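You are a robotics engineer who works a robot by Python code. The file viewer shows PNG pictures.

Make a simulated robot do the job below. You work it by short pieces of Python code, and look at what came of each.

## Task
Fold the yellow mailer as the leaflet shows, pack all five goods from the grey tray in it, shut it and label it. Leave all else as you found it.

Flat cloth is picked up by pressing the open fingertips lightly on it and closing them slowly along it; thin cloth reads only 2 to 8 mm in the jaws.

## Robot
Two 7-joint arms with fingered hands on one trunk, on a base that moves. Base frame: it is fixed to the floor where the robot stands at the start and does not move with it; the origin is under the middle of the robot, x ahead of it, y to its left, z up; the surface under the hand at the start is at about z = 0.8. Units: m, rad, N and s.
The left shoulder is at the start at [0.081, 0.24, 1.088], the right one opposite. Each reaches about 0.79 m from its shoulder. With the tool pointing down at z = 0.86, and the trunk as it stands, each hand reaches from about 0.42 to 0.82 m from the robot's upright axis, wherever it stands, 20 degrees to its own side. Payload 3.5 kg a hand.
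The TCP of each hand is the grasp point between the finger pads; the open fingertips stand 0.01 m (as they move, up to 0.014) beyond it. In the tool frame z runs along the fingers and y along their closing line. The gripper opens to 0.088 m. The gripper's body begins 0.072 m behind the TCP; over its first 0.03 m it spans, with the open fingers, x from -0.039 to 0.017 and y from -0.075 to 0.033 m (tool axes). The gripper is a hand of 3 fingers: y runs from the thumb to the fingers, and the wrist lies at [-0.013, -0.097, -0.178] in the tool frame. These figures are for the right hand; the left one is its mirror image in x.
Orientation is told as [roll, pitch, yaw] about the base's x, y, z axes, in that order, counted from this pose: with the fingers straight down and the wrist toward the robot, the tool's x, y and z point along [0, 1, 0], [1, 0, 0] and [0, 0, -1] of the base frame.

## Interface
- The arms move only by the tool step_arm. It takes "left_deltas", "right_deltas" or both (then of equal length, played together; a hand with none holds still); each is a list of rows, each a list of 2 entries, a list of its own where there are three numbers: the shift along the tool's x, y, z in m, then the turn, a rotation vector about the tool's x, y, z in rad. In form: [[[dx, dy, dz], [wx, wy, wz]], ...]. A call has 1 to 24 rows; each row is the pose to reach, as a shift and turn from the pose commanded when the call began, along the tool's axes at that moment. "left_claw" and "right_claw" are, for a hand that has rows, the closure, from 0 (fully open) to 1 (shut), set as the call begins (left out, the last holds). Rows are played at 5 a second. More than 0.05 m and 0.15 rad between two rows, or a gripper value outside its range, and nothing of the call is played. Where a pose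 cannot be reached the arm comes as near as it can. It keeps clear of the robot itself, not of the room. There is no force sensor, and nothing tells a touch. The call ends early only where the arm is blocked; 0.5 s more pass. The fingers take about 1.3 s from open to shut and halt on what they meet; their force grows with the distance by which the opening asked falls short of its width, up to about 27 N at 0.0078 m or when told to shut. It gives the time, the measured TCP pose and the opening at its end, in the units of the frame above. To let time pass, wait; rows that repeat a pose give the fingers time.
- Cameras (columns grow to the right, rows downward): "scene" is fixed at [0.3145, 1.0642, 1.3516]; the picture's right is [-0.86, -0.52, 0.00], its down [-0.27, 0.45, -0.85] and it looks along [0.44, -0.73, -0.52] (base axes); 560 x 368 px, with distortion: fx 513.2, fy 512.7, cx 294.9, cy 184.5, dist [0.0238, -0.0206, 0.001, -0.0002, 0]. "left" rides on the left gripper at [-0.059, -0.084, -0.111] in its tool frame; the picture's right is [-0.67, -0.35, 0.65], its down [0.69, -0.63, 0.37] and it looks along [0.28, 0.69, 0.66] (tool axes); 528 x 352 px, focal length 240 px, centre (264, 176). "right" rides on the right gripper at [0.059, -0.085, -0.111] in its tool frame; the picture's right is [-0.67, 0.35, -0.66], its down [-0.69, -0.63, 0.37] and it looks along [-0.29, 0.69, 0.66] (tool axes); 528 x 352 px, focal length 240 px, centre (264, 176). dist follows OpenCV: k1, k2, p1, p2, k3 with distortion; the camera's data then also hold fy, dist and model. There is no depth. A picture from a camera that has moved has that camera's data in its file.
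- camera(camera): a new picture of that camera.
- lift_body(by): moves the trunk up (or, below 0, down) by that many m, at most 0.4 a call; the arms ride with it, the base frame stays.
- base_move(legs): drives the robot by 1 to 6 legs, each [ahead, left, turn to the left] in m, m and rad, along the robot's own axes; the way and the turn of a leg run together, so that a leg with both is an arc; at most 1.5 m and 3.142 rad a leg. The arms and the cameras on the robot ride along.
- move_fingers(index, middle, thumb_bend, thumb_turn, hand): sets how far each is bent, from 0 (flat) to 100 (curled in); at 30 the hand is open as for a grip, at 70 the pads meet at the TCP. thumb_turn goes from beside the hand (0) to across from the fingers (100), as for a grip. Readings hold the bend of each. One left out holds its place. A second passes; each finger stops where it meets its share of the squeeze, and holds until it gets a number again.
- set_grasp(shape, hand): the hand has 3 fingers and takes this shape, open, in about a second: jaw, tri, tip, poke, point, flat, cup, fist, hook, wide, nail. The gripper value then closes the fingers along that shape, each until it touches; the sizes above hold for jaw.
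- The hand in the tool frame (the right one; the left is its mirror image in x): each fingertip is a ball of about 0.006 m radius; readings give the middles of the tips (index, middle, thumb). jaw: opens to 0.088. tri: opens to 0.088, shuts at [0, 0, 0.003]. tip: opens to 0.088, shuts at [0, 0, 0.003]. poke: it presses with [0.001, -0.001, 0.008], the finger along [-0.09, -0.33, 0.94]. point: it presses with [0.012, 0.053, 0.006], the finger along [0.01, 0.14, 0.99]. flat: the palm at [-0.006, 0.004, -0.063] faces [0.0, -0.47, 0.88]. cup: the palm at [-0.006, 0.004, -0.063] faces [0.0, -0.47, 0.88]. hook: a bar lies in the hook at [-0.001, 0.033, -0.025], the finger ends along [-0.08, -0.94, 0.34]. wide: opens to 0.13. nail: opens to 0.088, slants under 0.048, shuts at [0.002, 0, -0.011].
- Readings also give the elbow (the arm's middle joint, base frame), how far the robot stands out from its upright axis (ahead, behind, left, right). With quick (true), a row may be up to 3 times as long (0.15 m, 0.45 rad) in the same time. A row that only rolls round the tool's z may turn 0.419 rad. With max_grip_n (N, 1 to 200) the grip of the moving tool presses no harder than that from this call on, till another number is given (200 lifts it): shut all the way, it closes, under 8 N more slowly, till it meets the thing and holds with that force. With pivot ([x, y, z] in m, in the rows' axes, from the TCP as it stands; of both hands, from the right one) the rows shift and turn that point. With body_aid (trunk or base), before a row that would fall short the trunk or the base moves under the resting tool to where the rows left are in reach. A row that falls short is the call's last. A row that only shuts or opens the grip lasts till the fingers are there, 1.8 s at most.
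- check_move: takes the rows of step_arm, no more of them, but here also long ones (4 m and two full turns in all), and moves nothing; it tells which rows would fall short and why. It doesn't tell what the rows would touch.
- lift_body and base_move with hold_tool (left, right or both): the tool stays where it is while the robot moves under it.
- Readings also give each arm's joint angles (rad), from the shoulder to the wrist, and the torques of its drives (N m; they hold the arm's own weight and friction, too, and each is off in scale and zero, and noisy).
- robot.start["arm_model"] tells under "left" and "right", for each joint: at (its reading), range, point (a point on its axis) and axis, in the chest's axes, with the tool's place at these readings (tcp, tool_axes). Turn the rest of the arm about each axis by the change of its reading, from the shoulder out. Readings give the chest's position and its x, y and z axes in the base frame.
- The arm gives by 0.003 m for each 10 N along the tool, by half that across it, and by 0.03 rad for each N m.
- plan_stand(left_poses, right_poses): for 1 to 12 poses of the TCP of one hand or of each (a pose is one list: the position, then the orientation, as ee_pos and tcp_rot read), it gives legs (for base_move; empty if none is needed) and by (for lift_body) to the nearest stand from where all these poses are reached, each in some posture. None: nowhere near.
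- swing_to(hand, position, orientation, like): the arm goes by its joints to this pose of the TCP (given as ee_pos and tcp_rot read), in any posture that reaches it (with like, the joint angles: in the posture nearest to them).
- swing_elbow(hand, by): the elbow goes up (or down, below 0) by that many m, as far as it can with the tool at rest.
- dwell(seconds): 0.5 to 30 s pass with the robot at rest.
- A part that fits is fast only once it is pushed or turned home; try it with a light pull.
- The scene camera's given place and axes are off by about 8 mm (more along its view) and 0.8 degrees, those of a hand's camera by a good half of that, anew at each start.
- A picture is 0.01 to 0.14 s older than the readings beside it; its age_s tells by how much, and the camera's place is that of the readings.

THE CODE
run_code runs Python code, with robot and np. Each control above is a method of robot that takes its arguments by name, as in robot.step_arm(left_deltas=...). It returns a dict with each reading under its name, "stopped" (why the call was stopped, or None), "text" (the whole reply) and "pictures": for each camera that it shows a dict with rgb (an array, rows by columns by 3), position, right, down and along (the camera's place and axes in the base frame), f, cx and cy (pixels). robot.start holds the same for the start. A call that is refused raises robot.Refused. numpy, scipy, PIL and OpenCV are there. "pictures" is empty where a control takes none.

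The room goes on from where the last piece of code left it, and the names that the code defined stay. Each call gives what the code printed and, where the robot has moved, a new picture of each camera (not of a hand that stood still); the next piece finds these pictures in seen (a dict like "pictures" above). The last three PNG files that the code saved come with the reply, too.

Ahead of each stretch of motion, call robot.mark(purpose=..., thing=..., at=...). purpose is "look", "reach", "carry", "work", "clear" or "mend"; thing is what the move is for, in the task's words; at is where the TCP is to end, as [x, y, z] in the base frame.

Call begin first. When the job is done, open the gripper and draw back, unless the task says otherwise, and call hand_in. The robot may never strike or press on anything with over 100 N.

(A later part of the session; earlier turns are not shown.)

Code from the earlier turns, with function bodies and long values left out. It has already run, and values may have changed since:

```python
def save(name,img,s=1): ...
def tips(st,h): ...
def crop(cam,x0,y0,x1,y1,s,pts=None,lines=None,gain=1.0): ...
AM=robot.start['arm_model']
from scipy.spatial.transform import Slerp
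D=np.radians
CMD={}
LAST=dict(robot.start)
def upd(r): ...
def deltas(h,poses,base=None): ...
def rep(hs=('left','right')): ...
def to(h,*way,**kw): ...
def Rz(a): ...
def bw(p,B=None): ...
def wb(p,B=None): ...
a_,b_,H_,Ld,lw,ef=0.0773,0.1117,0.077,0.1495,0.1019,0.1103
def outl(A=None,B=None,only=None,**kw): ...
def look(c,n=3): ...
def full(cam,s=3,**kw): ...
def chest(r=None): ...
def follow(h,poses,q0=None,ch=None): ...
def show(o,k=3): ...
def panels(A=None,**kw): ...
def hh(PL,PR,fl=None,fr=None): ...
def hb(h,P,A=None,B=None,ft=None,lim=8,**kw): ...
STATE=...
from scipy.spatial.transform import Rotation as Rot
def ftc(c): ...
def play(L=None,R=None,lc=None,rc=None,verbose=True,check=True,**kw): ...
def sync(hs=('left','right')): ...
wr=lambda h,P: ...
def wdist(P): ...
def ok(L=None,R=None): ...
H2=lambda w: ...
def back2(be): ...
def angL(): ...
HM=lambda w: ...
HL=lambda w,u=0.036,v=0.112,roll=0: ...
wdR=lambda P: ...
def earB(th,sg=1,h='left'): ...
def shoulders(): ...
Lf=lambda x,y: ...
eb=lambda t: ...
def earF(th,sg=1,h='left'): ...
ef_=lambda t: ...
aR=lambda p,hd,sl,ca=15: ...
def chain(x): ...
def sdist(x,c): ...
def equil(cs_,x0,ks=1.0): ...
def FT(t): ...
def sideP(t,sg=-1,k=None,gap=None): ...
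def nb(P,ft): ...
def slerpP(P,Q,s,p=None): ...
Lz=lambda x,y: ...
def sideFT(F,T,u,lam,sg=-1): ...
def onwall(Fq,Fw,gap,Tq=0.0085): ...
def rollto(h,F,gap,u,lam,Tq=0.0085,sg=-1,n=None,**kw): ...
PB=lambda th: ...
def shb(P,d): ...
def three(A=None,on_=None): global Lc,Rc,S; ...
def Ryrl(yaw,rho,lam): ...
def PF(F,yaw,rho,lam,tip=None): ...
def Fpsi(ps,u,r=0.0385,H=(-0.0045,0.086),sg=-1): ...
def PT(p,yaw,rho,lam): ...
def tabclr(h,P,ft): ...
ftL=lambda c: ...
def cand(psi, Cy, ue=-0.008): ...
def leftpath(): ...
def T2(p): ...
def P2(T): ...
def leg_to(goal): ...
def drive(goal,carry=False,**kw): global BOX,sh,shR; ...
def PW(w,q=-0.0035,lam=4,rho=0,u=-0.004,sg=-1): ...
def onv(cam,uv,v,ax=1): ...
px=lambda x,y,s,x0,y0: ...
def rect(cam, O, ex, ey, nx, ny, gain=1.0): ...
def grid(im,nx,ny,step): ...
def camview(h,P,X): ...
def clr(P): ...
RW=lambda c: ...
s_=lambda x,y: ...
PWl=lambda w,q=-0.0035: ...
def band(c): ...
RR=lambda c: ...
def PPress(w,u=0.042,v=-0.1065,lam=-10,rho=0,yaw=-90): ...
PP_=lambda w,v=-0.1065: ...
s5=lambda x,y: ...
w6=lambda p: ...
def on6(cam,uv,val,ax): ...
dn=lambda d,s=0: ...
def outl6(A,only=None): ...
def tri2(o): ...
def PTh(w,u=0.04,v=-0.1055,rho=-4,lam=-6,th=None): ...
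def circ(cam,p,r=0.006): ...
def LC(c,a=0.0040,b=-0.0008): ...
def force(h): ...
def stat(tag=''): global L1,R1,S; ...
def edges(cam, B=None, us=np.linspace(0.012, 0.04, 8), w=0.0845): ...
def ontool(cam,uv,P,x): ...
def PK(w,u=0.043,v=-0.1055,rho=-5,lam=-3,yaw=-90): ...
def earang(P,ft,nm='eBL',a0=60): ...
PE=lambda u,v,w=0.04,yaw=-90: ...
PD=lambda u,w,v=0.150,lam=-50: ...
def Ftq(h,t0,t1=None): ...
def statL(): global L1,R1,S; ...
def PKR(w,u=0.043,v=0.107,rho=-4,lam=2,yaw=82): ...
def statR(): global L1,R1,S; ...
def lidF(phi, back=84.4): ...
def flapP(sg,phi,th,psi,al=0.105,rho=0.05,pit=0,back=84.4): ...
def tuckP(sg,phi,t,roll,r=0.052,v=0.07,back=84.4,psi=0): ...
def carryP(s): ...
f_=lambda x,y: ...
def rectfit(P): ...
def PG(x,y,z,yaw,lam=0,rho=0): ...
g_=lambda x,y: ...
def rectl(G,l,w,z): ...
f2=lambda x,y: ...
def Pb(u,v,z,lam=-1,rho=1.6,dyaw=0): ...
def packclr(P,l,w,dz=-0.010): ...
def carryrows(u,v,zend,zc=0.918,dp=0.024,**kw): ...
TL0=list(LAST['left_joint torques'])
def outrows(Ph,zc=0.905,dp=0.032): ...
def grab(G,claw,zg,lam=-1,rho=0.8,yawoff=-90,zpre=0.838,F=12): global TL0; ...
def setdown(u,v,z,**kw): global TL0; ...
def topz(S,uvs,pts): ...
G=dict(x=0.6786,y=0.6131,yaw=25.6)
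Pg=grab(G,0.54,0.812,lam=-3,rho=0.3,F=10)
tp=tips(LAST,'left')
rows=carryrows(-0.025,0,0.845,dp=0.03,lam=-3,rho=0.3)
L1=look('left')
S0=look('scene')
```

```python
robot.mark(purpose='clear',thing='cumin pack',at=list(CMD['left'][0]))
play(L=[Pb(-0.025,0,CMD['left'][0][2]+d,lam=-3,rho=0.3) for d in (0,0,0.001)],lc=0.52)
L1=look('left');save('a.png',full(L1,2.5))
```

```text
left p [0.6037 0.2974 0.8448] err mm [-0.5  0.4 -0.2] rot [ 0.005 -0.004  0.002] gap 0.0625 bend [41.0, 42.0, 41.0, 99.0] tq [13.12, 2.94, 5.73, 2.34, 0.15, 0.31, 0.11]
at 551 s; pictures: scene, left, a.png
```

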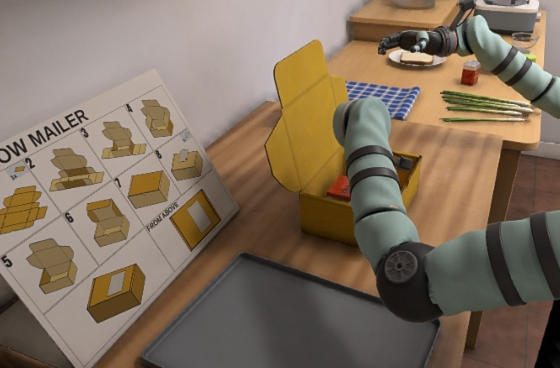

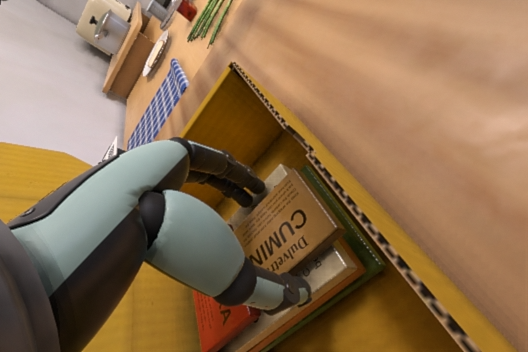

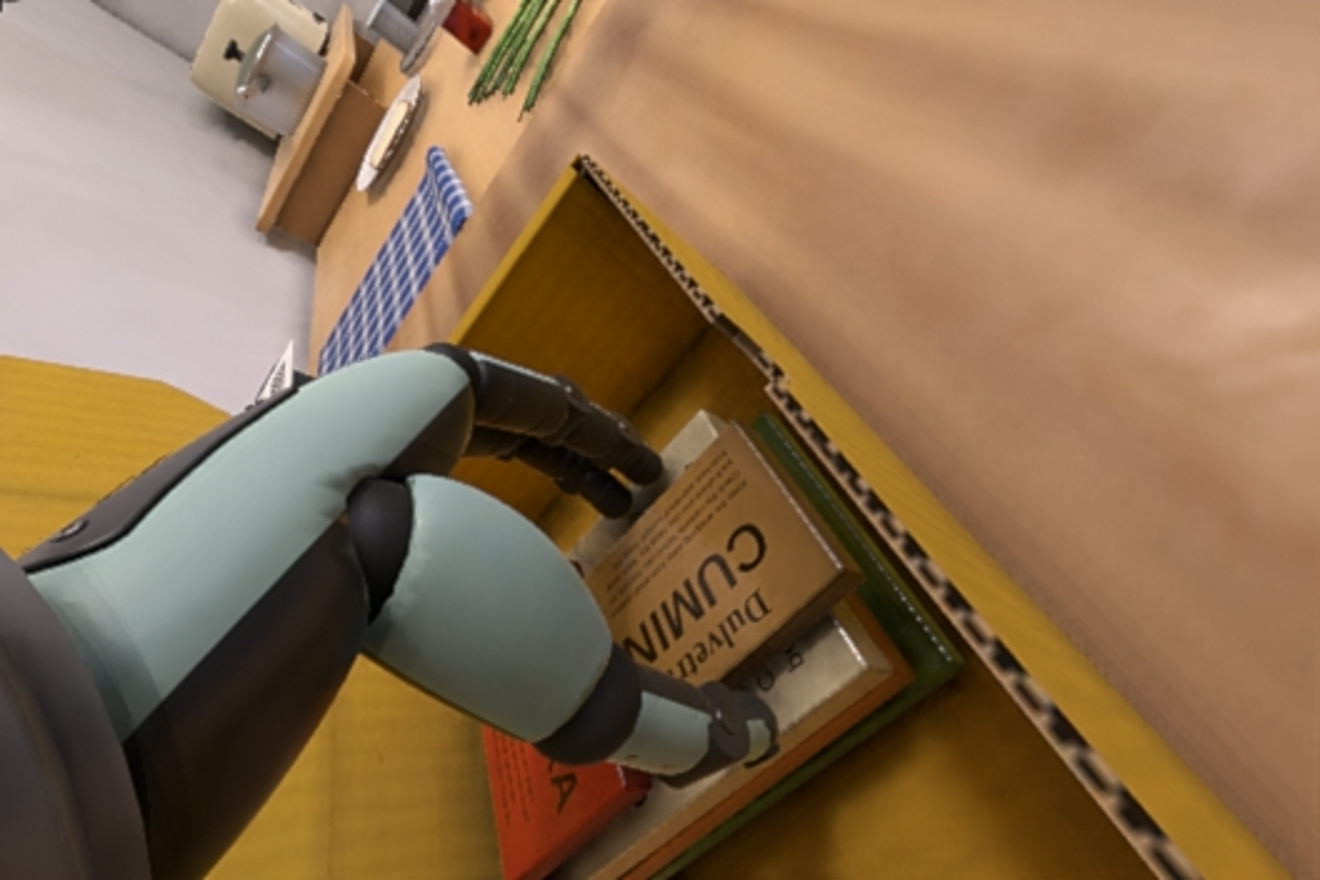

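```python
sh,shR=shoulders();print(sh,shR)
def Ast(phi,t=0,th=0,back=84.4):
    return {**STATE,'back':back,'lid':180-back-phi,'tuck':t,'dL':th,'dR':th}
PH0=180-STATE['back']-STATE['lid'];print(PH0)
# check lidF vs panels
O,e,n=lidF(PH0);print(O,O+Ld*e,np.round(panels(STATE)['lid'],4))
print(list(panels(STATE).keys()))
# tuck arc
ts=np.linspace(0,112,12)
TR=[tuckP(-1,PH0,t,-4+0.75*t) for t in ts]
o=follow('right',[CMD['right']]+TR);show(o,2);print([round(wdR(P),3) for P in TR])
for t,P in zip(ts,TR): print(round(t),hb('right',P,Ast(PH0,t),ft=ftc(0.97),lim=6))
print(np.round(wb(CMD['right'][0]),3),np.round(wb(TR[0][0]),3))
print(np.array(AM['right']['range']))
```

```text
[0.1586 0.5439 1.0905] [0.1562 0.0643 1.09  ]
102.08300207094787
[0.0842 0.     0.0782] [0.1155 0.     0.2244] [[ 0.0842  0.1019  0.0784]
 [ 0.0842 -0.1019  0.0784]
 [ 0.1155 -0.1019  0.2245]
 [ 0.1155  0.1019  0.2245]]
['base', 'front', 'back', 'lid', 'tuck', 'eFL', 'eBL', 'sL', 'pL', 'iL', 'dL', 'eFR', 'eBR', 'sR', 'pR', 'iR', 'dR']
   0 [ 0.67  0.73  0.12  1.69  2.03 -1.11  1.17] e0.000 m0.83 [ 0.31 -0.12  0.91]
   2 [ 1.08  0.38 -0.    1.26  1.84 -1.06  0.89] e0.000 m0.78 [0.42 0.01 0.94]
   4 [ 1.01  0.24  0.16  1.3   1.9  -1.12  0.55] e0.000 m0.64 [0.4  0.04 0.91]
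   6 [ 0.99  0.12  0.32  1.28  2.01 -1.26  0.21] e0.000 m0.52 [0.39 0.07 0.9 ]
   8 [ 1.02  0.02  0.48  1.18  2.15 -1.49 -0.09] e0.000 m0.42 [0.39 0.09 0.9 ]
   10 [ 1.11 -0.03  0.69  1.    2.27 -1.8  -0.31] e0.000 m0.37 [0.4  0.11 0.92]
   12 [ 1.27  0.01  0.95  0.67  2.34 -2.19 -0.51] e0.000 m0.41 [0.43 0.1  0.95]
[0.524, 0.517, 0.512, 0.51, 0.51, 0.513, 0.519, 0.527, 0.537, 0.55, 0.565, 0.581]
0 {'tuck:ix2': 5, 'tuck:ix3': -1, 'tuck:mid3': 1, 'tuck:th3': 1}
10 {'tuck:ix2': 5, 'tuck:ix3': 0, 'tuck:mid3': 1, 'tuck:th3': 1}
20 {'tuck:ix2': 6, 'tuck:ix3': 0, 'tuck:mid3': 1, 'tuck:th3': 1}
31 {'tuck:ix2': 6, 'tuck:ix3': 0, 'tuck:mid3': 0, 'tuck:th3': 1}
41 {'tuck:ix3': 0, 'tuck:mid3': 0, 'tuck:th3': 1}
51 {'tuck:ix3': 1, 'tuck:mid3': -1, 'tuck:th3': 1}
61 {'tuck:ix3': 1, 'tuck:mid3': -1, 'tuck:th3': 1}
71 {'tuck:ix3': 1, 'tuck:mid3': -1, 'tuck:th3': 1}
81 {'tuck:ix3': 1, 'tuck:mid3': -2, 'tuck:th3': 1}
92 {'tuck:ix3': 2, 'tuck:mid3': -2, 'tuck:th3': 0}
102 {'tuck:ix3': 2, 'tuck:mid3': -2, 'tuck:th3': 0}
112 {'tuck:ix3': 2, 'tuck:mid3': -3, 'tuck:th3': 0}
[ 0.013 -0.215  0.255] [ 0.126 -0.073  0.275]
[[-1.1519  2.9671]
 [-0.4014  2.5656]
 [-2.5656  2.5656]
 [ 0.0349  2.5133]
 [-2.8623  2.8623]
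 [-2.8623  2.8623]
 [-3.002   3.002 ]]
at 551 s; pictures: none, as the robot has not moved
```

```python
for psi in (-25,25):
    TR=[tuckP(-1,PH0,t,-4+0.75*t,psi=psi) for t in ts]
    o=follow('right',[CMD['right']]+TR);print('psi',psi);show(o,4);print([round(wdR(P),3) for P in TR])
seq=[(PH0,th,84.4) for th in np.linspace(0,95,9)]+[(ph,93,84.4+(90-84.4)*min(1,(PH0-ph)/20)) for ph in np.linspace(PH0-7,42,8)]
for sg,h in ((1,'left'),(-1,'right')):
    Ps=[flapP(sg,ph,th,min(72,10+0.65*th),back=bk) for ph,th,bk in seq]
    o=follow(h,to(h,Ps[0])+Ps);n0=len(o)-len(Ps);print(h);show(o[n0:],2)
for ph,th,bk in seq:
    PL,PR=[flapP(sg,ph,th,min(72,10+0.65*th),back=bk) for sg in (1,-1)]
    fl=ftc(0.97)*[-1,1,1]
    print(round(ph),round(th),hh(PL,PR,fl,ftc(0.97)),{k:v for k,v in hb('right',PR,Ast(ph,63,th,bk),ft=ftc(0.97),lim=10).items() if not k.endswith('3') or not k.startswith('dR')})
```

```text
psi -25
   0 [ 0.67  0.73  0.12  1.69  2.03 -1.11  1.17] e0.000 m0.83 [ 0.31 -0.12  0.91]
   4 [ 1.09 -0.01  0.51  1.05  2.14 -1.36  0.42] e0.000 m0.39 [0.4  0.11 0.91]
   8 [ 1.38  0.03  1.15  0.48  2.21 -2.14  0.04] e0.000 m0.44 [0.44 0.1  0.98]
   9 [ 1.46  0.21  1.58  0.07  1.83 -2.26 -0.21] e0.011 m0.04 [0.46 0.06 1.01]
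   10 [ 1.53  0.08  2.12  0.37  1.52 -2.62 -0.02] e0.043 m0.25 [0.45 0.1  1.01]
   11 [ 1.44  0.21  2.07  0.06  1.3  -2.37 -0.39] e0.069 m0.02 [0.45 0.05 0.99]
   12 [ 1.49  0.12  2.14  0.31  1.41 -2.67 -0.25] e0.098 m0.19 [0.45 0.08 1.  ]
[0.525, 0.53, 0.536, 0.545, 0.555, 0.566, 0.579, 0.593, 0.607, 0.623, 0.638, 0.654]
psi 25
   0 [ 0.67  0.73  0.12  1.69  2.03 -1.11  1.17] e0.000 m0.83 [ 0.31 -0.12  0.91]
   4 [ 1.07  0.53 -0.15  1.49  1.58 -1.02  0.85] e0.000 m0.93 [ 0.41 -0.03  0.95]
   8 [ 0.84  0.31  0.02  1.59  1.77 -0.84 -0.02] e0.000 m0.71 [0.36 0.01 0.88]
   12 [ 0.86 -0.02  0.39  1.32  2.23 -1.34 -0.87] e0.000 m0.38 [0.36 0.09 0.86]
[0.531, 0.512, 0.495, 0.48, 0.469, 0.461, 0.457, 0.458, 0.463, 0.473, 0.486, 0.503]
left
   0 [ 0.66  0.32  0.16  1.64  1.46 -0.91  1.05] e0.000 m0.72 [0.32 0.62 0.85]
   2 [ 0.54  0.17  0.12  1.91  0.84 -0.84  1.43] e0.000 m0.57 [0.29 0.58 0.82]
   4 [ 0.48 -0.02  0.02  2.05  0.21 -0.85  1.79] e0.000 m0.38 [0.26 0.52 0.81]
   6 [ 0.47 -0.12 -0.17  2.04 -0.43 -0.96  2.25] e0.000 m0.28 [0.25 0.49 0.81]
   8 [ 0.55 -0.22 -0.3   1.89 -0.86 -1.22  2.66] e0.000 m0.18 [0.26 0.45 0.82]
   10 [ 0.43 -0.21 -0.38  1.99 -0.87 -1.22  2.65] e0.000 m0.20 [0.23 0.46 0.81]
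   12 [ 0.31 -0.21 -0.45  2.04 -0.95 -1.19  2.68] e0.000 m0.19 [0.2  0.46 0.8 ]
   14 [ 0.2  -0.22 -0.49  2.05 -1.05 -1.13  2.74] e0.000 m0.18 [0.17 0.46 0.8 ]
   16 [ 0.11 -0.22 -0.51  2.02 -1.16 -1.05  2.83] e0.000 m0.17 [0.14 0.46 0.8 ]
right
   0 [ 0.83  0.33  0.18  1.34  1.75 -1.09  0.83] e0.000 m0.73 [ 0.36 -0.    0.88]
   2 [ 0.66  0.27  0.11  1.68  1.22 -0.84  1.18] e0.000 m0.67 [0.32 0.   0.84]
   4 [ 0.57  0.08  0.08  1.91  0.58 -0.82  1.56] e0.000 m0.48 [0.29 0.06 0.82]
   6 [ 0.53 -0.07 -0.07  1.99 -0.08 -0.86  1.98] e0.000 m0.33 [0.27 0.1  0.81]
   8 [ 0.56 -0.17 -0.23  1.91 -0.65 -1.03  2.45] e0.000 m0.23 [0.27 0.14 0.82]
   10 [ 0.44 -0.15 -0.29  2.03 -0.63 -1.03  2.43] e0.000 m0.25 [0.24 0.13 0.81]
   12 [ 0.32 -0.15 -0.34  2.09 -0.69 -0.99  2.44] e0.000 m0.25 [0.2  0.12 0.8 ]
   14 [ 0.21 -0.16 -0.37  2.11 -0.79 -0.9   2.47] e0.000 m0.24 [0.17 0.13 0.79]
   16 [ 0.11 -0.18 -0.37  2.08 -0.91 -0.78  2.52] e0.000 m0.22 [0.14 0.13 0.79]
102 0 (288, 'th3', 'th3') {'dR:ix2': 3}
102 12 (283, 'th3', 'th3') {'dR:ix2': 4}
102 24 (275, 'th3', 'th3') {'dR:ix2': 4, 'dR:th2': 10}
102 36 (263, 'th3', 'th3') {'dR:ix2': 5, 'dR:th2': 9}
102 48 (247, 'th3', 'th3') {'dR:ix2': 6, 'dR:th2': 8}
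102 59 (229, 'th3', 'th3') {'dR:ix2': 7, 'dR:th2': 6}
102 71 (178, 'cam', 'cam') {'dR:ix2': 8, 'dR:th2': 5}
102 83 (114, 'cam', 'cam') {'dR:ix2': 9, 'dR:th2': 4}
102 95 (44, 'wrist', 'wrist') {'dR:ix2': 9, 'dR:th2': 3}
95 93 (57, 'wrist', 'wrist') {'dR:ix2': 9, 'dR:th2': 3}
87 93 (57, 'wrist', 'wrist') {'dR:ix2': 9, 'dR:th2': 3}
80 93 (57, 'wrist', 'wrist') {'dR:ix2': 9, 'dR:th2': 3}
72 93 (57, 'wrist', 'wrist') {'dR:ix2': 9, 'dR:th2': 3}
65 93 (57, 'wrist', 'wrist') {'dR:ix2': 9, 'dR:th2': 3}
57 93 (57, 'wrist', 'wrist') {'dR:ix2': 9, 'dR:th2': 2}
50 93 (57, 'wrist', 'wrist') {'dR:ix2': 9, 'dR:th2': 2}
42 93 (57, 'wrist', 'wrist') {'dR:ix2': 9, 'dR:th2': 3}
at 551 s; pictures: none, as the robot has not moved
```

```python
def FP(sg,ph,th,bk=84.4,pit=0,al=0.105,rho=0.05,pmax=72): return flapP(sg,ph,th,min(pmax,10+0.65*th),al=al,rho=rho,pit=pit,back=bk)
def backoff(P,d,dy=0,dx=0): return (P[0]-d*P[1][:,2]+dy*P[1][:,1]+dx*P[1][:,0],P[1])
for pit in (0,12):
    PLs=[FP(1,*s,pit=pit) for s in seq];PRs=[FP(-1,*s,pit=pit) for s in seq]
    Lp=[Pb(-0.03,0.02,0.91,lam=-3,rho=0.3),backoff(PLs[0],0.05)]+PLs+[backoff(PLs[-1],0.05)]
    Rp=[CMD['right'],backoff(PRs[0],0.05)]+PRs+[backoff(PRs[-1],0.05)]
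    r=robot.check_move(left_deltas=deltas('left',Lp),right_deltas=deltas('right',Rp));print(r['text'][:1500])
print({k:v for k,v in LAST.items() if 'stand' in k or 'chest' in k or 'elbow' in k})
```

```text
every row is in reach
left fingertips at the last pose, as now bent (base frame): [[0.546, 0.443, 0.917], [0.546, 0.443, 0.903], [0.527, 0.371, 0.912]]
right fingertips at the last pose, as now bent (base frame): [[0.571, 0.148, 0.916], [0.571, 0.148, 0.902], [0.545, 0.203, 0.911]]
every row is in reach
left fingertips at the last pose, as now bent (base frame): [[0.548, 0.443, 0.924], [0.545, 0.443, 0.911], [0.529, 0.371, 0.924]]
right fingertips at the last pose, as now bent (base frame): [[0.573, 0.148, 0.923], [0.57, 0.148, 0.91], [0.546, 0.203, 0.923]]
{'left_elbow': [0.4213, 0.6125, 0.9513], 'right_elbow': [0.3081, -0.1299, 0.911], 'stands out': [0.642, 0.261, 0.381, 0.504], 'chest position': [0.1114, 0.3043, 1.0967], 'chest axes': [[0.9784, -0.0047, -0.2068], [0.005, 1.0, 0.0009], [0.2068, -0.0019, 0.9784]]}
at 551 s; pictures: scene
```

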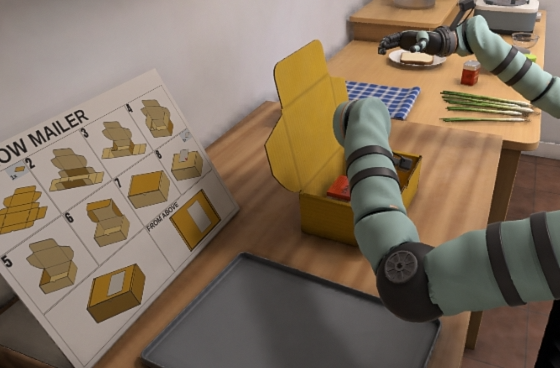

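```python
PLg=FP(1,PH0,-2);PLp=backoff(PLg,0.045)
TP=lambda t,ph=None,**k:tuckP(-1,PH0 if ph is None else ph,t,-4+0.75*t,psi=20,**k)
PRg=TP(0);PRp=backoff(PRg,0.055)
P=CMD['left'];sl=Slerp([0,1],Rot.from_matrix([P[1],PLp[1]]))
Lr=to('left',(P[0]+[0,0,0.04],P[1]),(bw((-0.025,0.03,0.125)),sl(0.15).as_matrix()),(bw((0.0,0.135,0.165)),sl(0.55).as_matrix()),(bw((0.06,0.205,0.18)),sl(0.9).as_matrix()),PLp,dp=0.032,dr=0.13)
Rr=to('right',(bw((0.09,-0.16,0.29)),Slerp([0,1],Rot.from_matrix([CMD['right'][1],PRp[1]]))(0.7).as_matrix()),PRp,n=len(Lr))
print(len(Lr),ok(Lr,Rr))
for a,b in zip(Lr,Rr): print(np.round(wb(a[0]),3),hb('left',a,STATE,lim=15),hb('right',b,STATE,lim=15),hh(a,b)[0])
show(follow('left',Lr),4)
```

```text
21 OK
[-0.025 -0.     0.07 ] {} {} 199
[-0.025  0.     0.09 ] {} {} 189
[-0.025  0.008  0.105] {} {} 191
[-0.025  0.02   0.118] {} {} 194
[-0.025  0.033  0.127] {} {} 201
[-0.023  0.045  0.134] {} {} 211
[-0.021  0.06   0.141] {} {} 223
[-0.017  0.075  0.147] {} {} 237
[-0.014  0.09   0.153] {} {} 251
[-0.009  0.106  0.157] {} {} 263
[-0.005  0.121  0.161] {} {} 275
[-0.     0.134  0.165] {} {} 286
[0.005 0.148 0.168] {} {} 296
[0.012 0.163 0.171] {} {} 308
[0.021 0.178 0.174] {} {} 319
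[0.03  0.19  0.176] {} {} 329
[0.041 0.199 0.178] {} {} 336
[0.052 0.204 0.18 ] {} {} 340
[0.064 0.205 0.18 ] {} {} 339
[0.081 0.203 0.18 ] {} {} 334
[0.101 0.199 0.181] {} {} 324
   0 [ 1.17  0.51 -0.69  1.56  1.75 -1.57 -0.02] e0.000 m0.91 [0.43 0.61 0.96]
   4 [ 1.1   0.64 -0.53  1.66  1.91 -1.5   0.15] e0.000 m0.85 [0.42 0.65 0.97]
   8 [ 0.87  0.69 -0.26  1.71  2.01 -1.4   0.29] e0.000 m0.80 [0.37 0.69 0.93]
   12 [ 0.66  0.61  0.03  1.73  2.01 -1.34  0.49] e0.000 m0.79 [0.32 0.69 0.88]
   16 [ 0.58  0.48  0.24  1.7   1.9  -1.25  0.73] e0.000 m0.82 [0.3  0.67 0.86]
   20 [ 0.64  0.35  0.27  1.61  1.62 -1.04  0.99] e0.000 m0.75 [0.32 0.63 0.85]
at 551 s; pictures: scene
```

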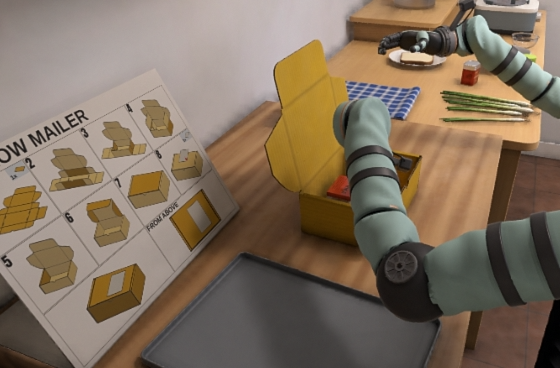

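```python
def armclr(h,P,el):
    w=wr(h,P);s=np.linspace(0,1,12)[:,None];p=el+(w-el)*s;r=0.064-0.022*s[:,0]
    e=(p[:,0]-(0.441-0.138*p[:,1]))*0.99;d=np.sqrt(np.maximum(0,-e)**2+np.maximum(0,p[:,2]-0.8)**2)-r
    d2=np.sqrt(np.maximum(0,0.41-p[:,0])**2+np.maximum(0,0.52-p[:,1])**2+np.maximum(0,p[:,2]-0.822)**2)-r
    return round(min(d.min(),d2.min())*1e3)
TRs=[TP(t) for t in ts];PLs=[FP(1,*s) for s in seq];PRs=[FP(-1,*s) for s in seq]
for dz in (0,0.06):
    ch=(chest()[0]+[0,0,dz],chest()[1])
    Ps=Lr+PLs;o=follow('left',Ps,ch=ch);print(dz,'L',[armclr('left',P,x[3]) for P,x in zip(Ps,o)],min(x[2] for x in o),max(x[1] for x in o))
    Ps=Rr+TRs+PRs;o=follow('right',Ps,ch=ch);print(dz,'R',[armclr('right',P,x[3]) for P,x in zip(Ps,o)],min(x[2] for x in o),max(x[1] for x in o))
```

```text
0 L [77, 88, 88, 86, 80, 72, 64, 56, 50, 45, 41, 30, 22, 17, 14, 11, 9, 6, 2, -1, -3, -8, -8, -4, 5, 12, 20, 26, 28, 29, 36, 43, 49, 54, 57, 57, 54, 48] 0.17040905614504487 4.726604209672303e-16
0 R [103, 98, 93, 90, 86, 83, 82, 82, 83, 85, 88, 91, 95, 100, 105, 109, 115, 120, 125, 130, 135, 116, 95, 77, 61, 49, 40, 35, 33, 28, 25, 24, 25, 37, 33, 33, 35, 38, 43, 46, 47, 47, 52, 59, 64, 66, 68, 66, 61, 53] 0.2177504792932447 8.290744219621086e-16
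0.06 L [105, 113, 114, 111, 106, 101, 95, 91, 87, 84, 77, 70, 64, 61, 58, 54, 51, 48, 45, 42, 39, 36, 38, 41, 47, 56, 63, 67, 70, 70, 74, 78, 81, 81, 79, 74, 67, 56] 0.0 0.012997459095833115
0.06 R [130, 126, 123, 120, 118, 116, 115, 114, 115, 117, 119, 122, 125, 129, 133, 137, 142, 147, 151, 156, 161, 143, 125, 110, 98, 89, 83, 80, 75, 72, 68, 68, 73, 75, 67, 66, 68, 72, 76, 80, 81, 81, 84, 88, 89, 88, 85, 79, 69, 58] 0.17054892250191164 5.988792064294043e-16
at 551 s; pictures: none, as the robot has not moved
```

```python
for dz in (0.04,0.06):
  for pit in (-8,0,12):
    ch=(chest()[0]+[0,0,dz],chest()[1])
    Ps=Lr+[FP(1,*s,pit=pit*min(1,i/8)) for i,s in enumerate(seq)];Ps.append(backoff(Ps[-1],0.05));o=follow('left',Ps,ch=ch)
    print(dz,pit,'L',min(armclr('left',P,x[3]) for P,x in zip(Ps,o)),round(min(x[2] for x in o),2),round(max(x[1] for x in o),4),np.round(o[-2][0],2),np.round(o[-2][3],2))
pit=12
for ph,th,bk in seq[8:]:
    PL,PR=[FP(sg,ph,th,bk,pit=pit) for sg in (1,-1)]
    print(round(ph),round(th),hh(PL,PR,ftc(0.97)*[-1,1,1],ftc(0.97)),{k:v for k,v in hb('right',PR,Ast(ph,70,th,bk),ft=ftc(0.97),lim=20).items() if not k.startswith('dR')})
```

```text
0.04 -8 L 23 0.0 0.0712 [ 0.07 -0.19 -0.47  1.83 -1.54 -0.95  3.  ] [0.13 0.47 0.84]
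0.04 0 L 23 0.01 0.0 [ 0.06 -0.22 -0.48  1.91 -1.3  -0.98  2.98] [0.13 0.46 0.84]
0.04 12 L 24 0.17 0.0 [ 0.12 -0.23 -0.5   2.02 -0.92 -1.21  2.7 ] [0.15 0.46 0.84]
0.06 -8 L 29 0.0 0.0927 [ 0.08 -0.16 -0.48  1.77 -1.55 -0.99  3.  ] [0.14 0.48 0.85]
0.06 0 L 36 0.0 0.0178 [ 0.03 -0.25 -0.45  1.86 -1.41 -0.91  3.  ] [0.12 0.46 0.86]
0.06 12 L 36 0.17 0.0 [ 0.09 -0.23 -0.49  1.97 -0.98 -1.14  2.74] [0.14 0.46 0.86]
102 95 (44, 'wrist', 'wrist') {}
95 93 (57, 'wrist', 'wrist') {}
87 93 (57, 'wrist', 'wrist') {}
80 93 (57, 'wrist', 'wrist') {}
72 93 (57, 'wrist', 'wrist') {}
65 93 (57, 'wrist', 'wrist') {}
57 93 (57, 'wrist', 'wrist') {}
50 93 (57, 'wrist', 'wrist') {'tuck:th1': 17}
42 93 (57, 'wrist', 'wrist') {'tuck:th1': 10, 'tuck:th2': 18, 'eFR:mid2': 19, 'eFR:mid3': 19, 'sR:mid2': 14, 'sR:mid3': 14, 'pR:mid2': 15, 'pR:mid3': 15, 'iR:mid2': 17, 'iR:mid3': 14}
at 551 s; pictures: none, as the robot has not moved
```

```python
robot.mark(purpose='clear',thing='cumin pack',at=list(CMD['left'][0]+[0,0,0.06]))
r=upd(robot.lift_body(by=0.06));print(r['stopped'],LAST['chest position'],LAST['chest axes'],LAST['left_elbow'],LAST['right_elbow'])
for h in ('left','right'): CMD[h]=(CMD[h][0]+[0,0,0.06],CMD[h][1])
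rep();sync();rep();sh,shR=shoulders();print(sh,shR)
L1=look('left');save('a.png',full(L1,2.5,lines=outl(STATE,only=['front','pL','pR','lid','back'])))
```

```text
None [0.09, 0.3037, 1.1589] [[0.9915, -0.0048, -0.1303], [0.005, 1.0, 0.001], [0.1303, -0.0016, 0.9915]] [0.4133, 0.6141, 1.0484] [0.2968, -0.1385, 1.0036]
  left p [0.6049 0.2953 0.9033] err mm [ 0.7 -1.7 -1.7] rot [0.007 0.001 0.003] gap 0.0632 bend [42.0, 41.0, 41.0, 99.0] tq [14.37, 3.92, 6.65, 2.14, 0.25, 0.23, 0.16]
  right p [0.6616 0.085  1.1134] err mm [ 1.2 -0.7 -1.9] rot [-0.002 -0.003 -0.001] gap 0.0476 bend [49.0, 48.0, 49.0, 100.0] tq [7.06, 6.19, 3.57, 4.97, 0.37, 0.39, -0.12]
  left p [0.6049 0.2953 0.9033] err mm [ 1.2 -1.7 -1.6] rot [0. 0. 0.] gap 0.0632 bend [42.0, 41.0, 41.0, 99.0] tq [14.37, 3.92, 6.65, 2.14, 0.25, 0.23, 0.16]
  right p [0.6616 0.085  1.1134] err mm [0. 0. 0.] rot [0. 0. 0.] gap 0.0476 bend [49.0, 48.0, 49.0, 100.0] tq [7.06, 6.19, 3.57, 4.97, 0.37, 0.39, -0.12]
[0.1376 0.5433 1.1563] [0.1352 0.0637 1.1558]
at 553 s; pictures: scene, right, left, a.png
```

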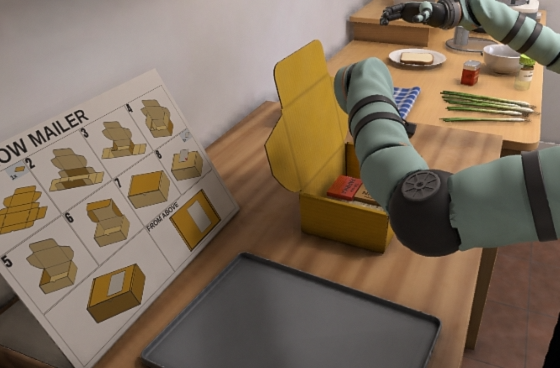

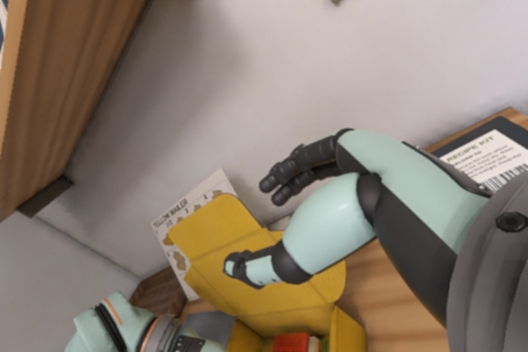

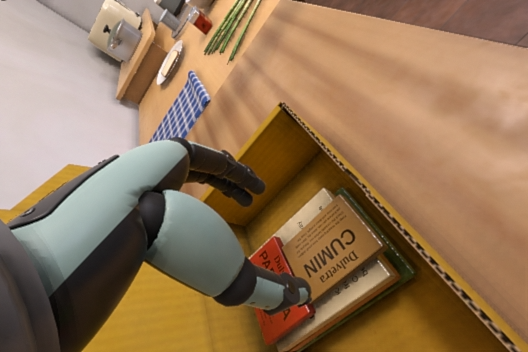

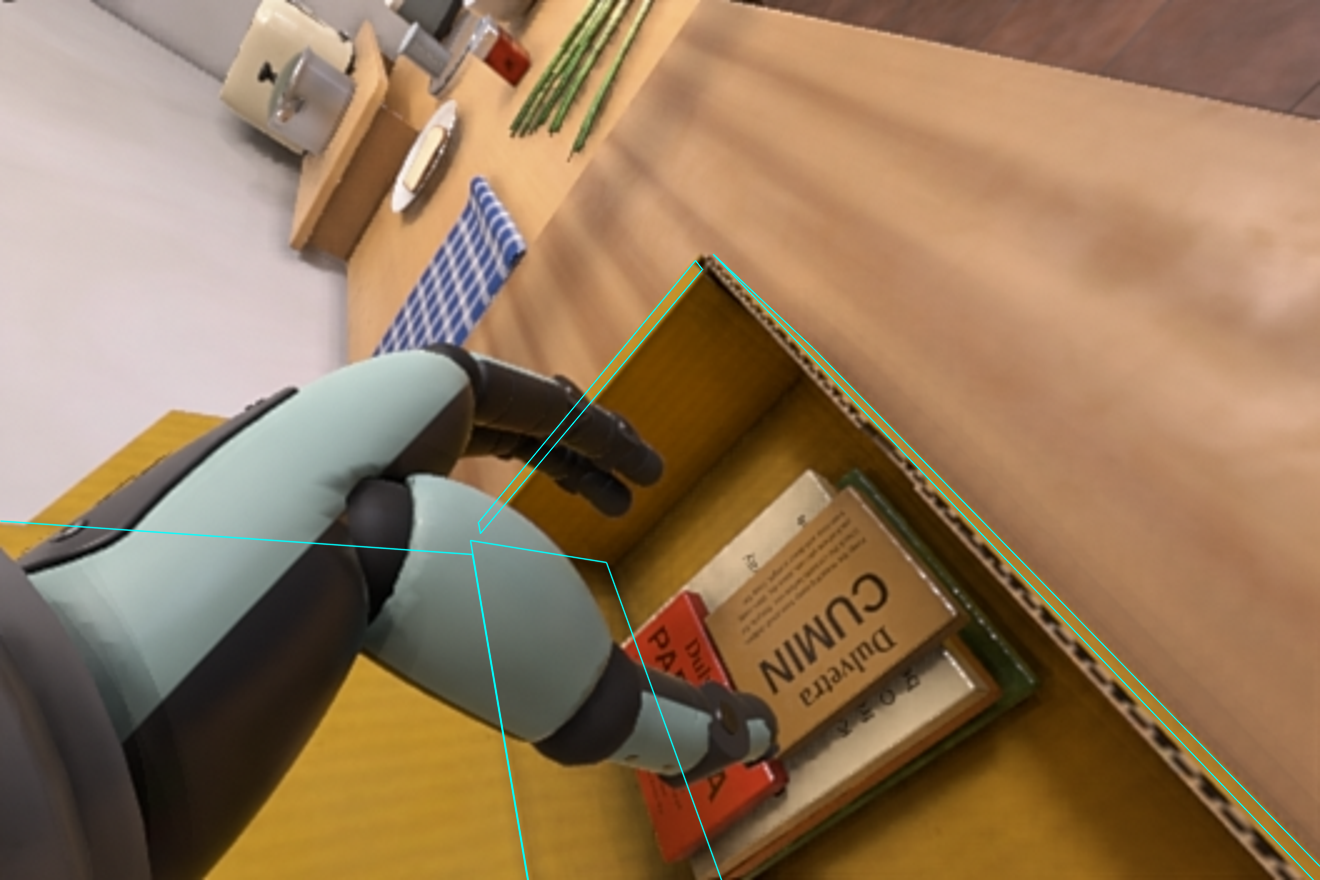

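```python
TP=lambda t,ph=None,**k:tuckP(-1,PH0 if ph is None else ph,t,-4+0.75*t,psi=12+0.12*t,**k)
PRg=TP(0);PRp=backoff(PRg,0.055);TRs=[TP(t) for t in ts]
P=CMD['left'];sl=Slerp([0,1],Rot.from_matrix([P[1],PLp[1]]))
Lr=to('left',(bw((-0.022,0.04,0.13)),sl(0.2).as_matrix()),(bw((0.005,0.135,0.165)),sl(0.58).as_matrix()),(bw((0.06,0.203,0.18)),sl(0.9).as_matrix()),PLp,dp=0.034,dr=0.135)
Rr=to('right',(bw((0.09,-0.16,0.297)),Slerp([0,1],Rot.from_matrix([CMD['right'][1],PRp[1]]))(0.7).as_matrix()),PRp,n=len(Lr))
print(len(Lr),ok(Lr,Rr))
print([(hb('left',a,STATE,lim=15),hb('right',b,STATE,lim=15)) for a,b in zip(Lr,Rr)])
PLs=[FP(1,*s,pit=10*min(1,i/8)) for i,s in enumerate(seq)];PRs=[FP(-1,*s,pit=10*min(1,i/8)) for i,s in enumerate(seq)]
Ps=Lr+PLs;o=follow('left',Ps);print('L',[armclr('left',P,x[3]) for P,x in zip(Ps,o)],min(x[2] for x in o),max(x[1] for x in o))
Ps=Rr+TRs+PRs;o=follow('right',Ps);print('R',[armclr('right',P,x[3]) for P,x in zip(Ps,o)],min(x[2] for x in o),max(x[1] for x in o));print([round(wdR(P),3) for P in TRs+PRs])
```

```text
19 OK
[({}, {}), ({}, {}), ({}, {}), ({}, {}), ({}, {}), ({}, {}), ({}, {}), ({}, {}), ({}, {}), ({}, {}), ({}, {}), ({}, {}), ({}, {}), ({}, {}), ({}, {}), ({}, {}), ({}, {}), ({}, {}), ({}, {})]
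L [156, 148, 140, 131, 122, 114, 107, 101, 94, 86, 79, 74, 71, 67, 63, 59, 55, 52, 50, 47, 48, 53, 58, 66, 73, 78, 81, 84, 87, 92, 97, 100, 100, 98, 93, 85] 0.15586843748731202 5.224024053540252e-16
R [173, 162, 154, 148, 143, 139, 137, 136, 136, 137, 139, 142, 145, 148, 152, 157, 161, 166, 171, 155, 140, 127, 117, 109, 103, 97, 93, 88, 84, 82, 83, 94, 82, 80, 82, 86, 91, 95, 97, 98, 102, 105, 108, 109, 108, 104, 98, 89] 0.22326528880192675 6.3807647679840205e-16
[0.549, 0.537, 0.527, 0.517, 0.51, 0.506, 0.504, 0.505, 0.511, 0.519, 0.531, 0.546, 0.54, 0.506, 0.474, 0.446, 0.424, 0.408, 0.402, 0.404, 0.416, 0.4, 0.388, 0.378, 0.372, 0.369, 0.368, 0.37, 0.374]
at 553 s; pictures: scene
```

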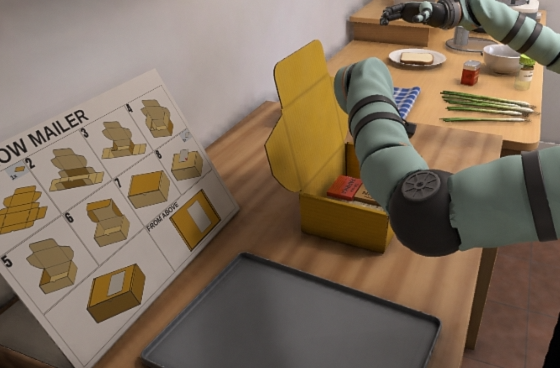

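```python
robot.mark(purpose='reach',thing='mailer: left dust flap and tuck',at=list(PRg[0]))
play(Lr,Rr,lc=0.6,rc=0.45)
print(LAST['left_elbow'],LAST['right_elbow'],LAST['left_joint angles'],LAST['right_joint angles'])
L1=look('left');R1=look('right');S0=look('scene')
ln=outl(STATE,only=['lid','tuck','dL','dR','back'])
save('a.png',full(L1,2.5,lines=ln));save('b.png',full(R1,2.5,lines=ln));save('c.png',crop(S0,220,10,440,270,4,lines=ln))
```

```text
left p [0.7133 0.5065 0.9789] err mm [ 1.4  0.  -1.6] rot [-0.002  0.002 -0.004] gap 0.0518 bend [47.0, 47.0, 46.0, 100.0] tq [10.54, 7.61, 5.15, 3.43, 0.16, 0.22, 0.1]
  right p [0.7666 0.1834 1.088 ] err mm [-0.3 -0.6  0.7] rot [ 0.004 -0.    -0.001] gap 0.0476 bend [49.0, 48.0, 49.0, 100.0] tq [10.23, 4.62, 2.48, 5.69, 0.51, 0.31, -0.12]
[0.2914, 0.7147, 0.9655] [0.4075, -0.0375, 1.0574] [0.59, 0.719, -0.305, 1.389, 2.286, -0.482, 0.346] [1.131, 0.592, -0.297, 0.965, 2.107, -1.105, 0.773]
at 558 s; pictures: scene, right, left, a.png, b.png, c.png
```

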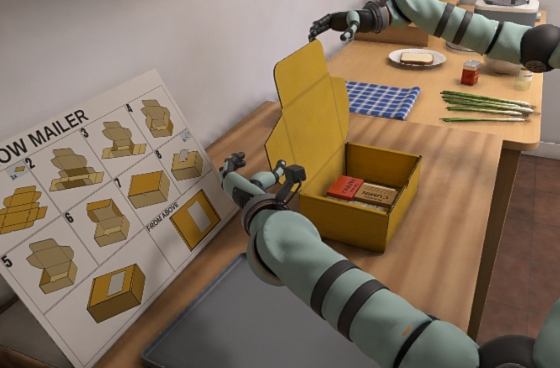

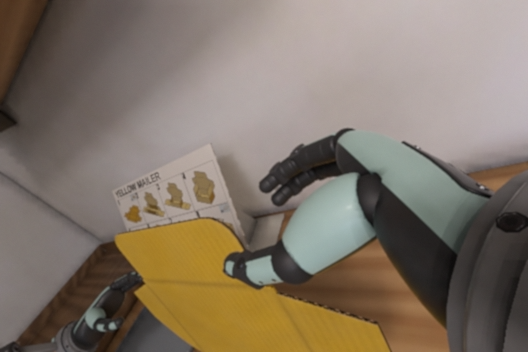

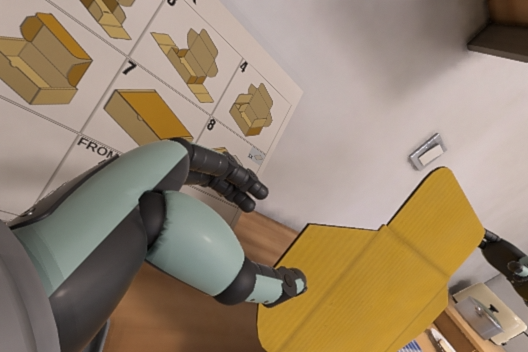

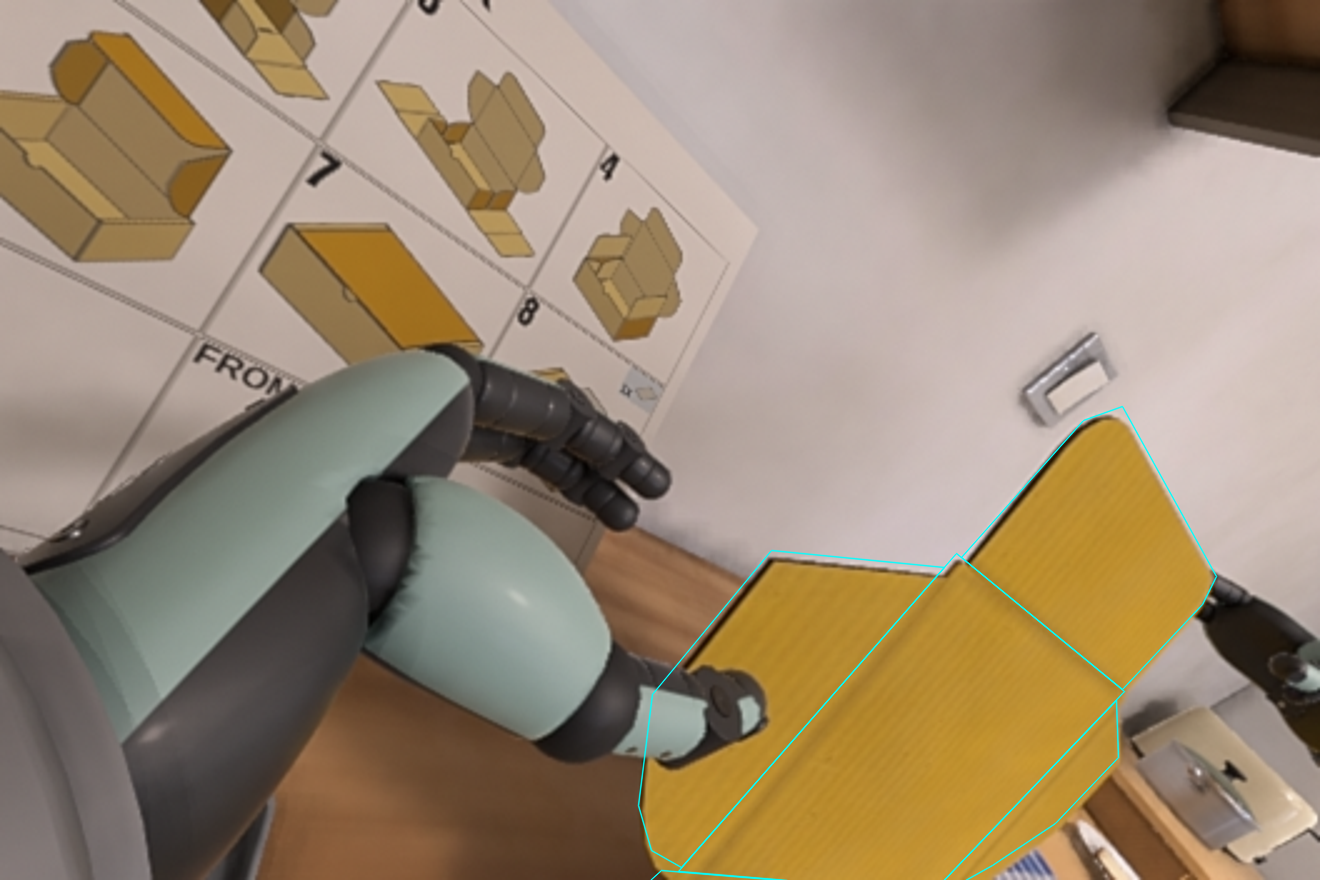

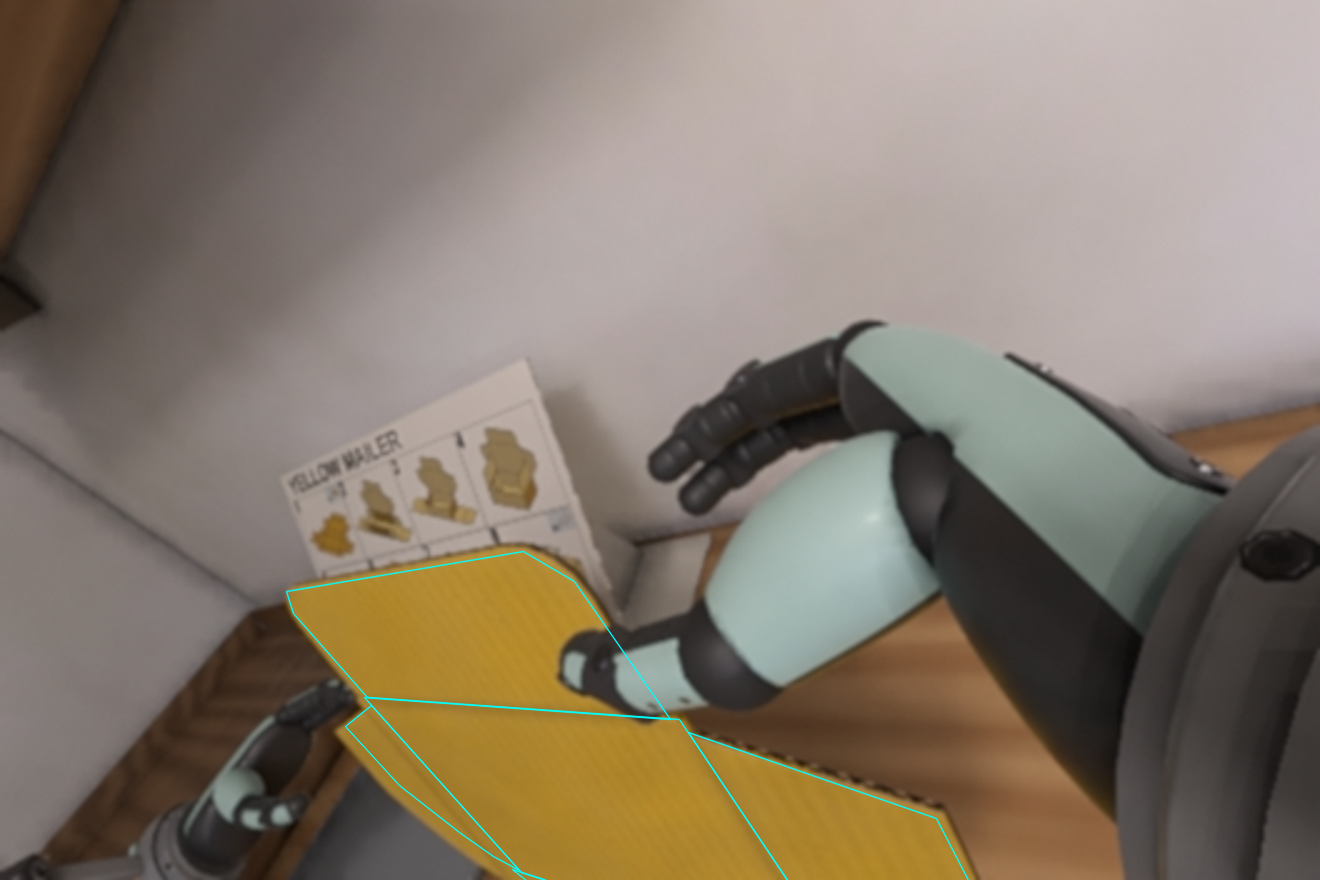

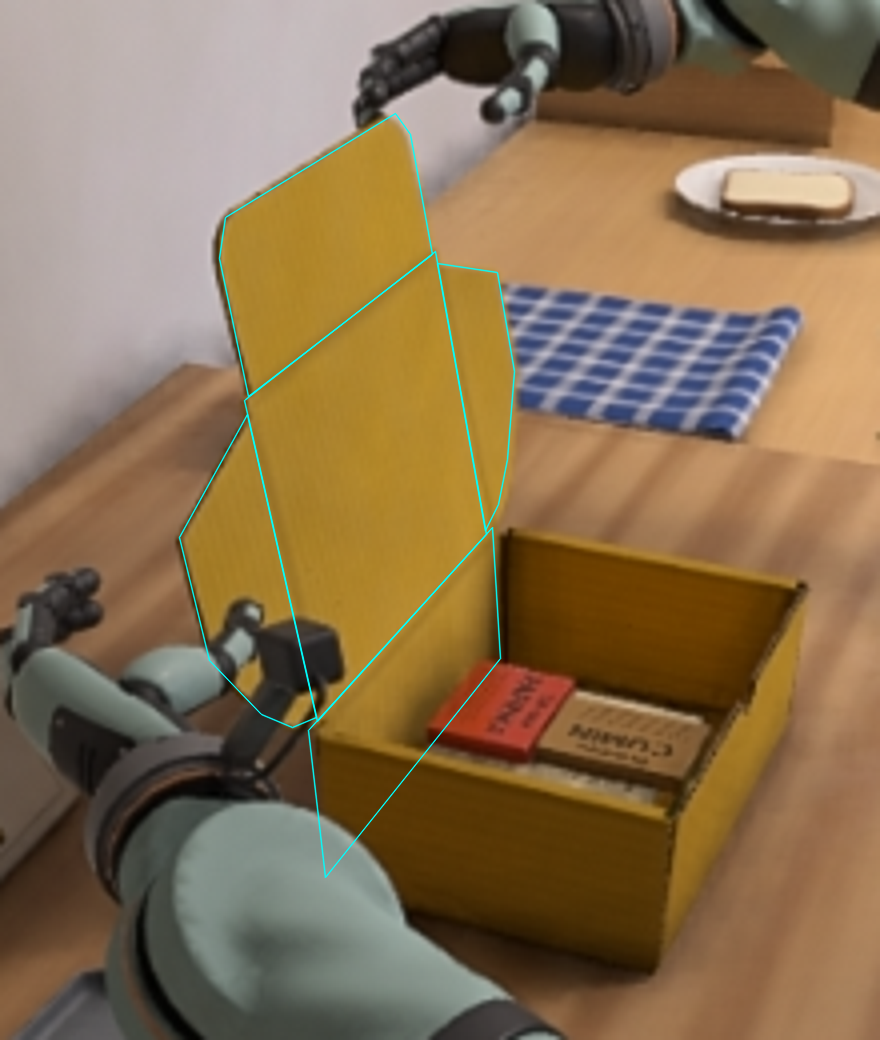

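```python
Lr=to('left',PLg,n=4);Rr=to('right',PRg,n=4)
play(Lr,Rr,verbose=False);TL0=list(LAST['left_joint torques']);TR0=list(LAST['right_joint torques'])
play([PLg]*4,[PRg]*4,lc=1.0,rc=1.0,max_grip_n=14)
print(Ftq('left',TL0)[0],Ftq('right',TR0)[0]);print(np.round(wb(tips(LAST,'left')),4),np.round(wb(tips(LAST,'right')),4))
L1=look('left');R1=look('right');S0=look('scene')
save('a.png',full(L1,2.5,lines=ln));save('b.png',full(R1,2.5,lines=ln));save('c.png',crop(S0,220,10,440,270,4,lines=ln))
```

```text
left p [0.7241 0.4638 0.9792] err mm [ 1.5  1.  -1.3] rot [ 0.     0.002 -0.004] gap 0.0 bend [71.0, 72.0, 67.0, 100.0] tq [12.3, 7.3, 6.16, 3.29, 0.23, 0.41, 0.13]
  right p [0.7611 0.2384 1.0759] err mm [-0.3  0.9  0. ] rot [ 0.002 -0.002 -0.002] gap 0.0015 bend [71.0, 71.0, 68.0, 100.0] tq [10.24, 4.3, 2.95, 5.79, 0.51, 0.47, -0.12]
[-0.7 -0.8 -0.9] [ 0.6  0.8 -0.7]
[[0.1117 0.1539 0.1862]
 [0.1093 0.1531 0.1705]
 [0.1007 0.1523 0.1805]] [[ 0.1301 -0.068   0.28  ]
 [ 0.129  -0.0718  0.2655]
 [ 0.1188 -0.0695  0.2767]]
at 562 s; pictures: scene, right, left, a.png, b.png, c.png
```

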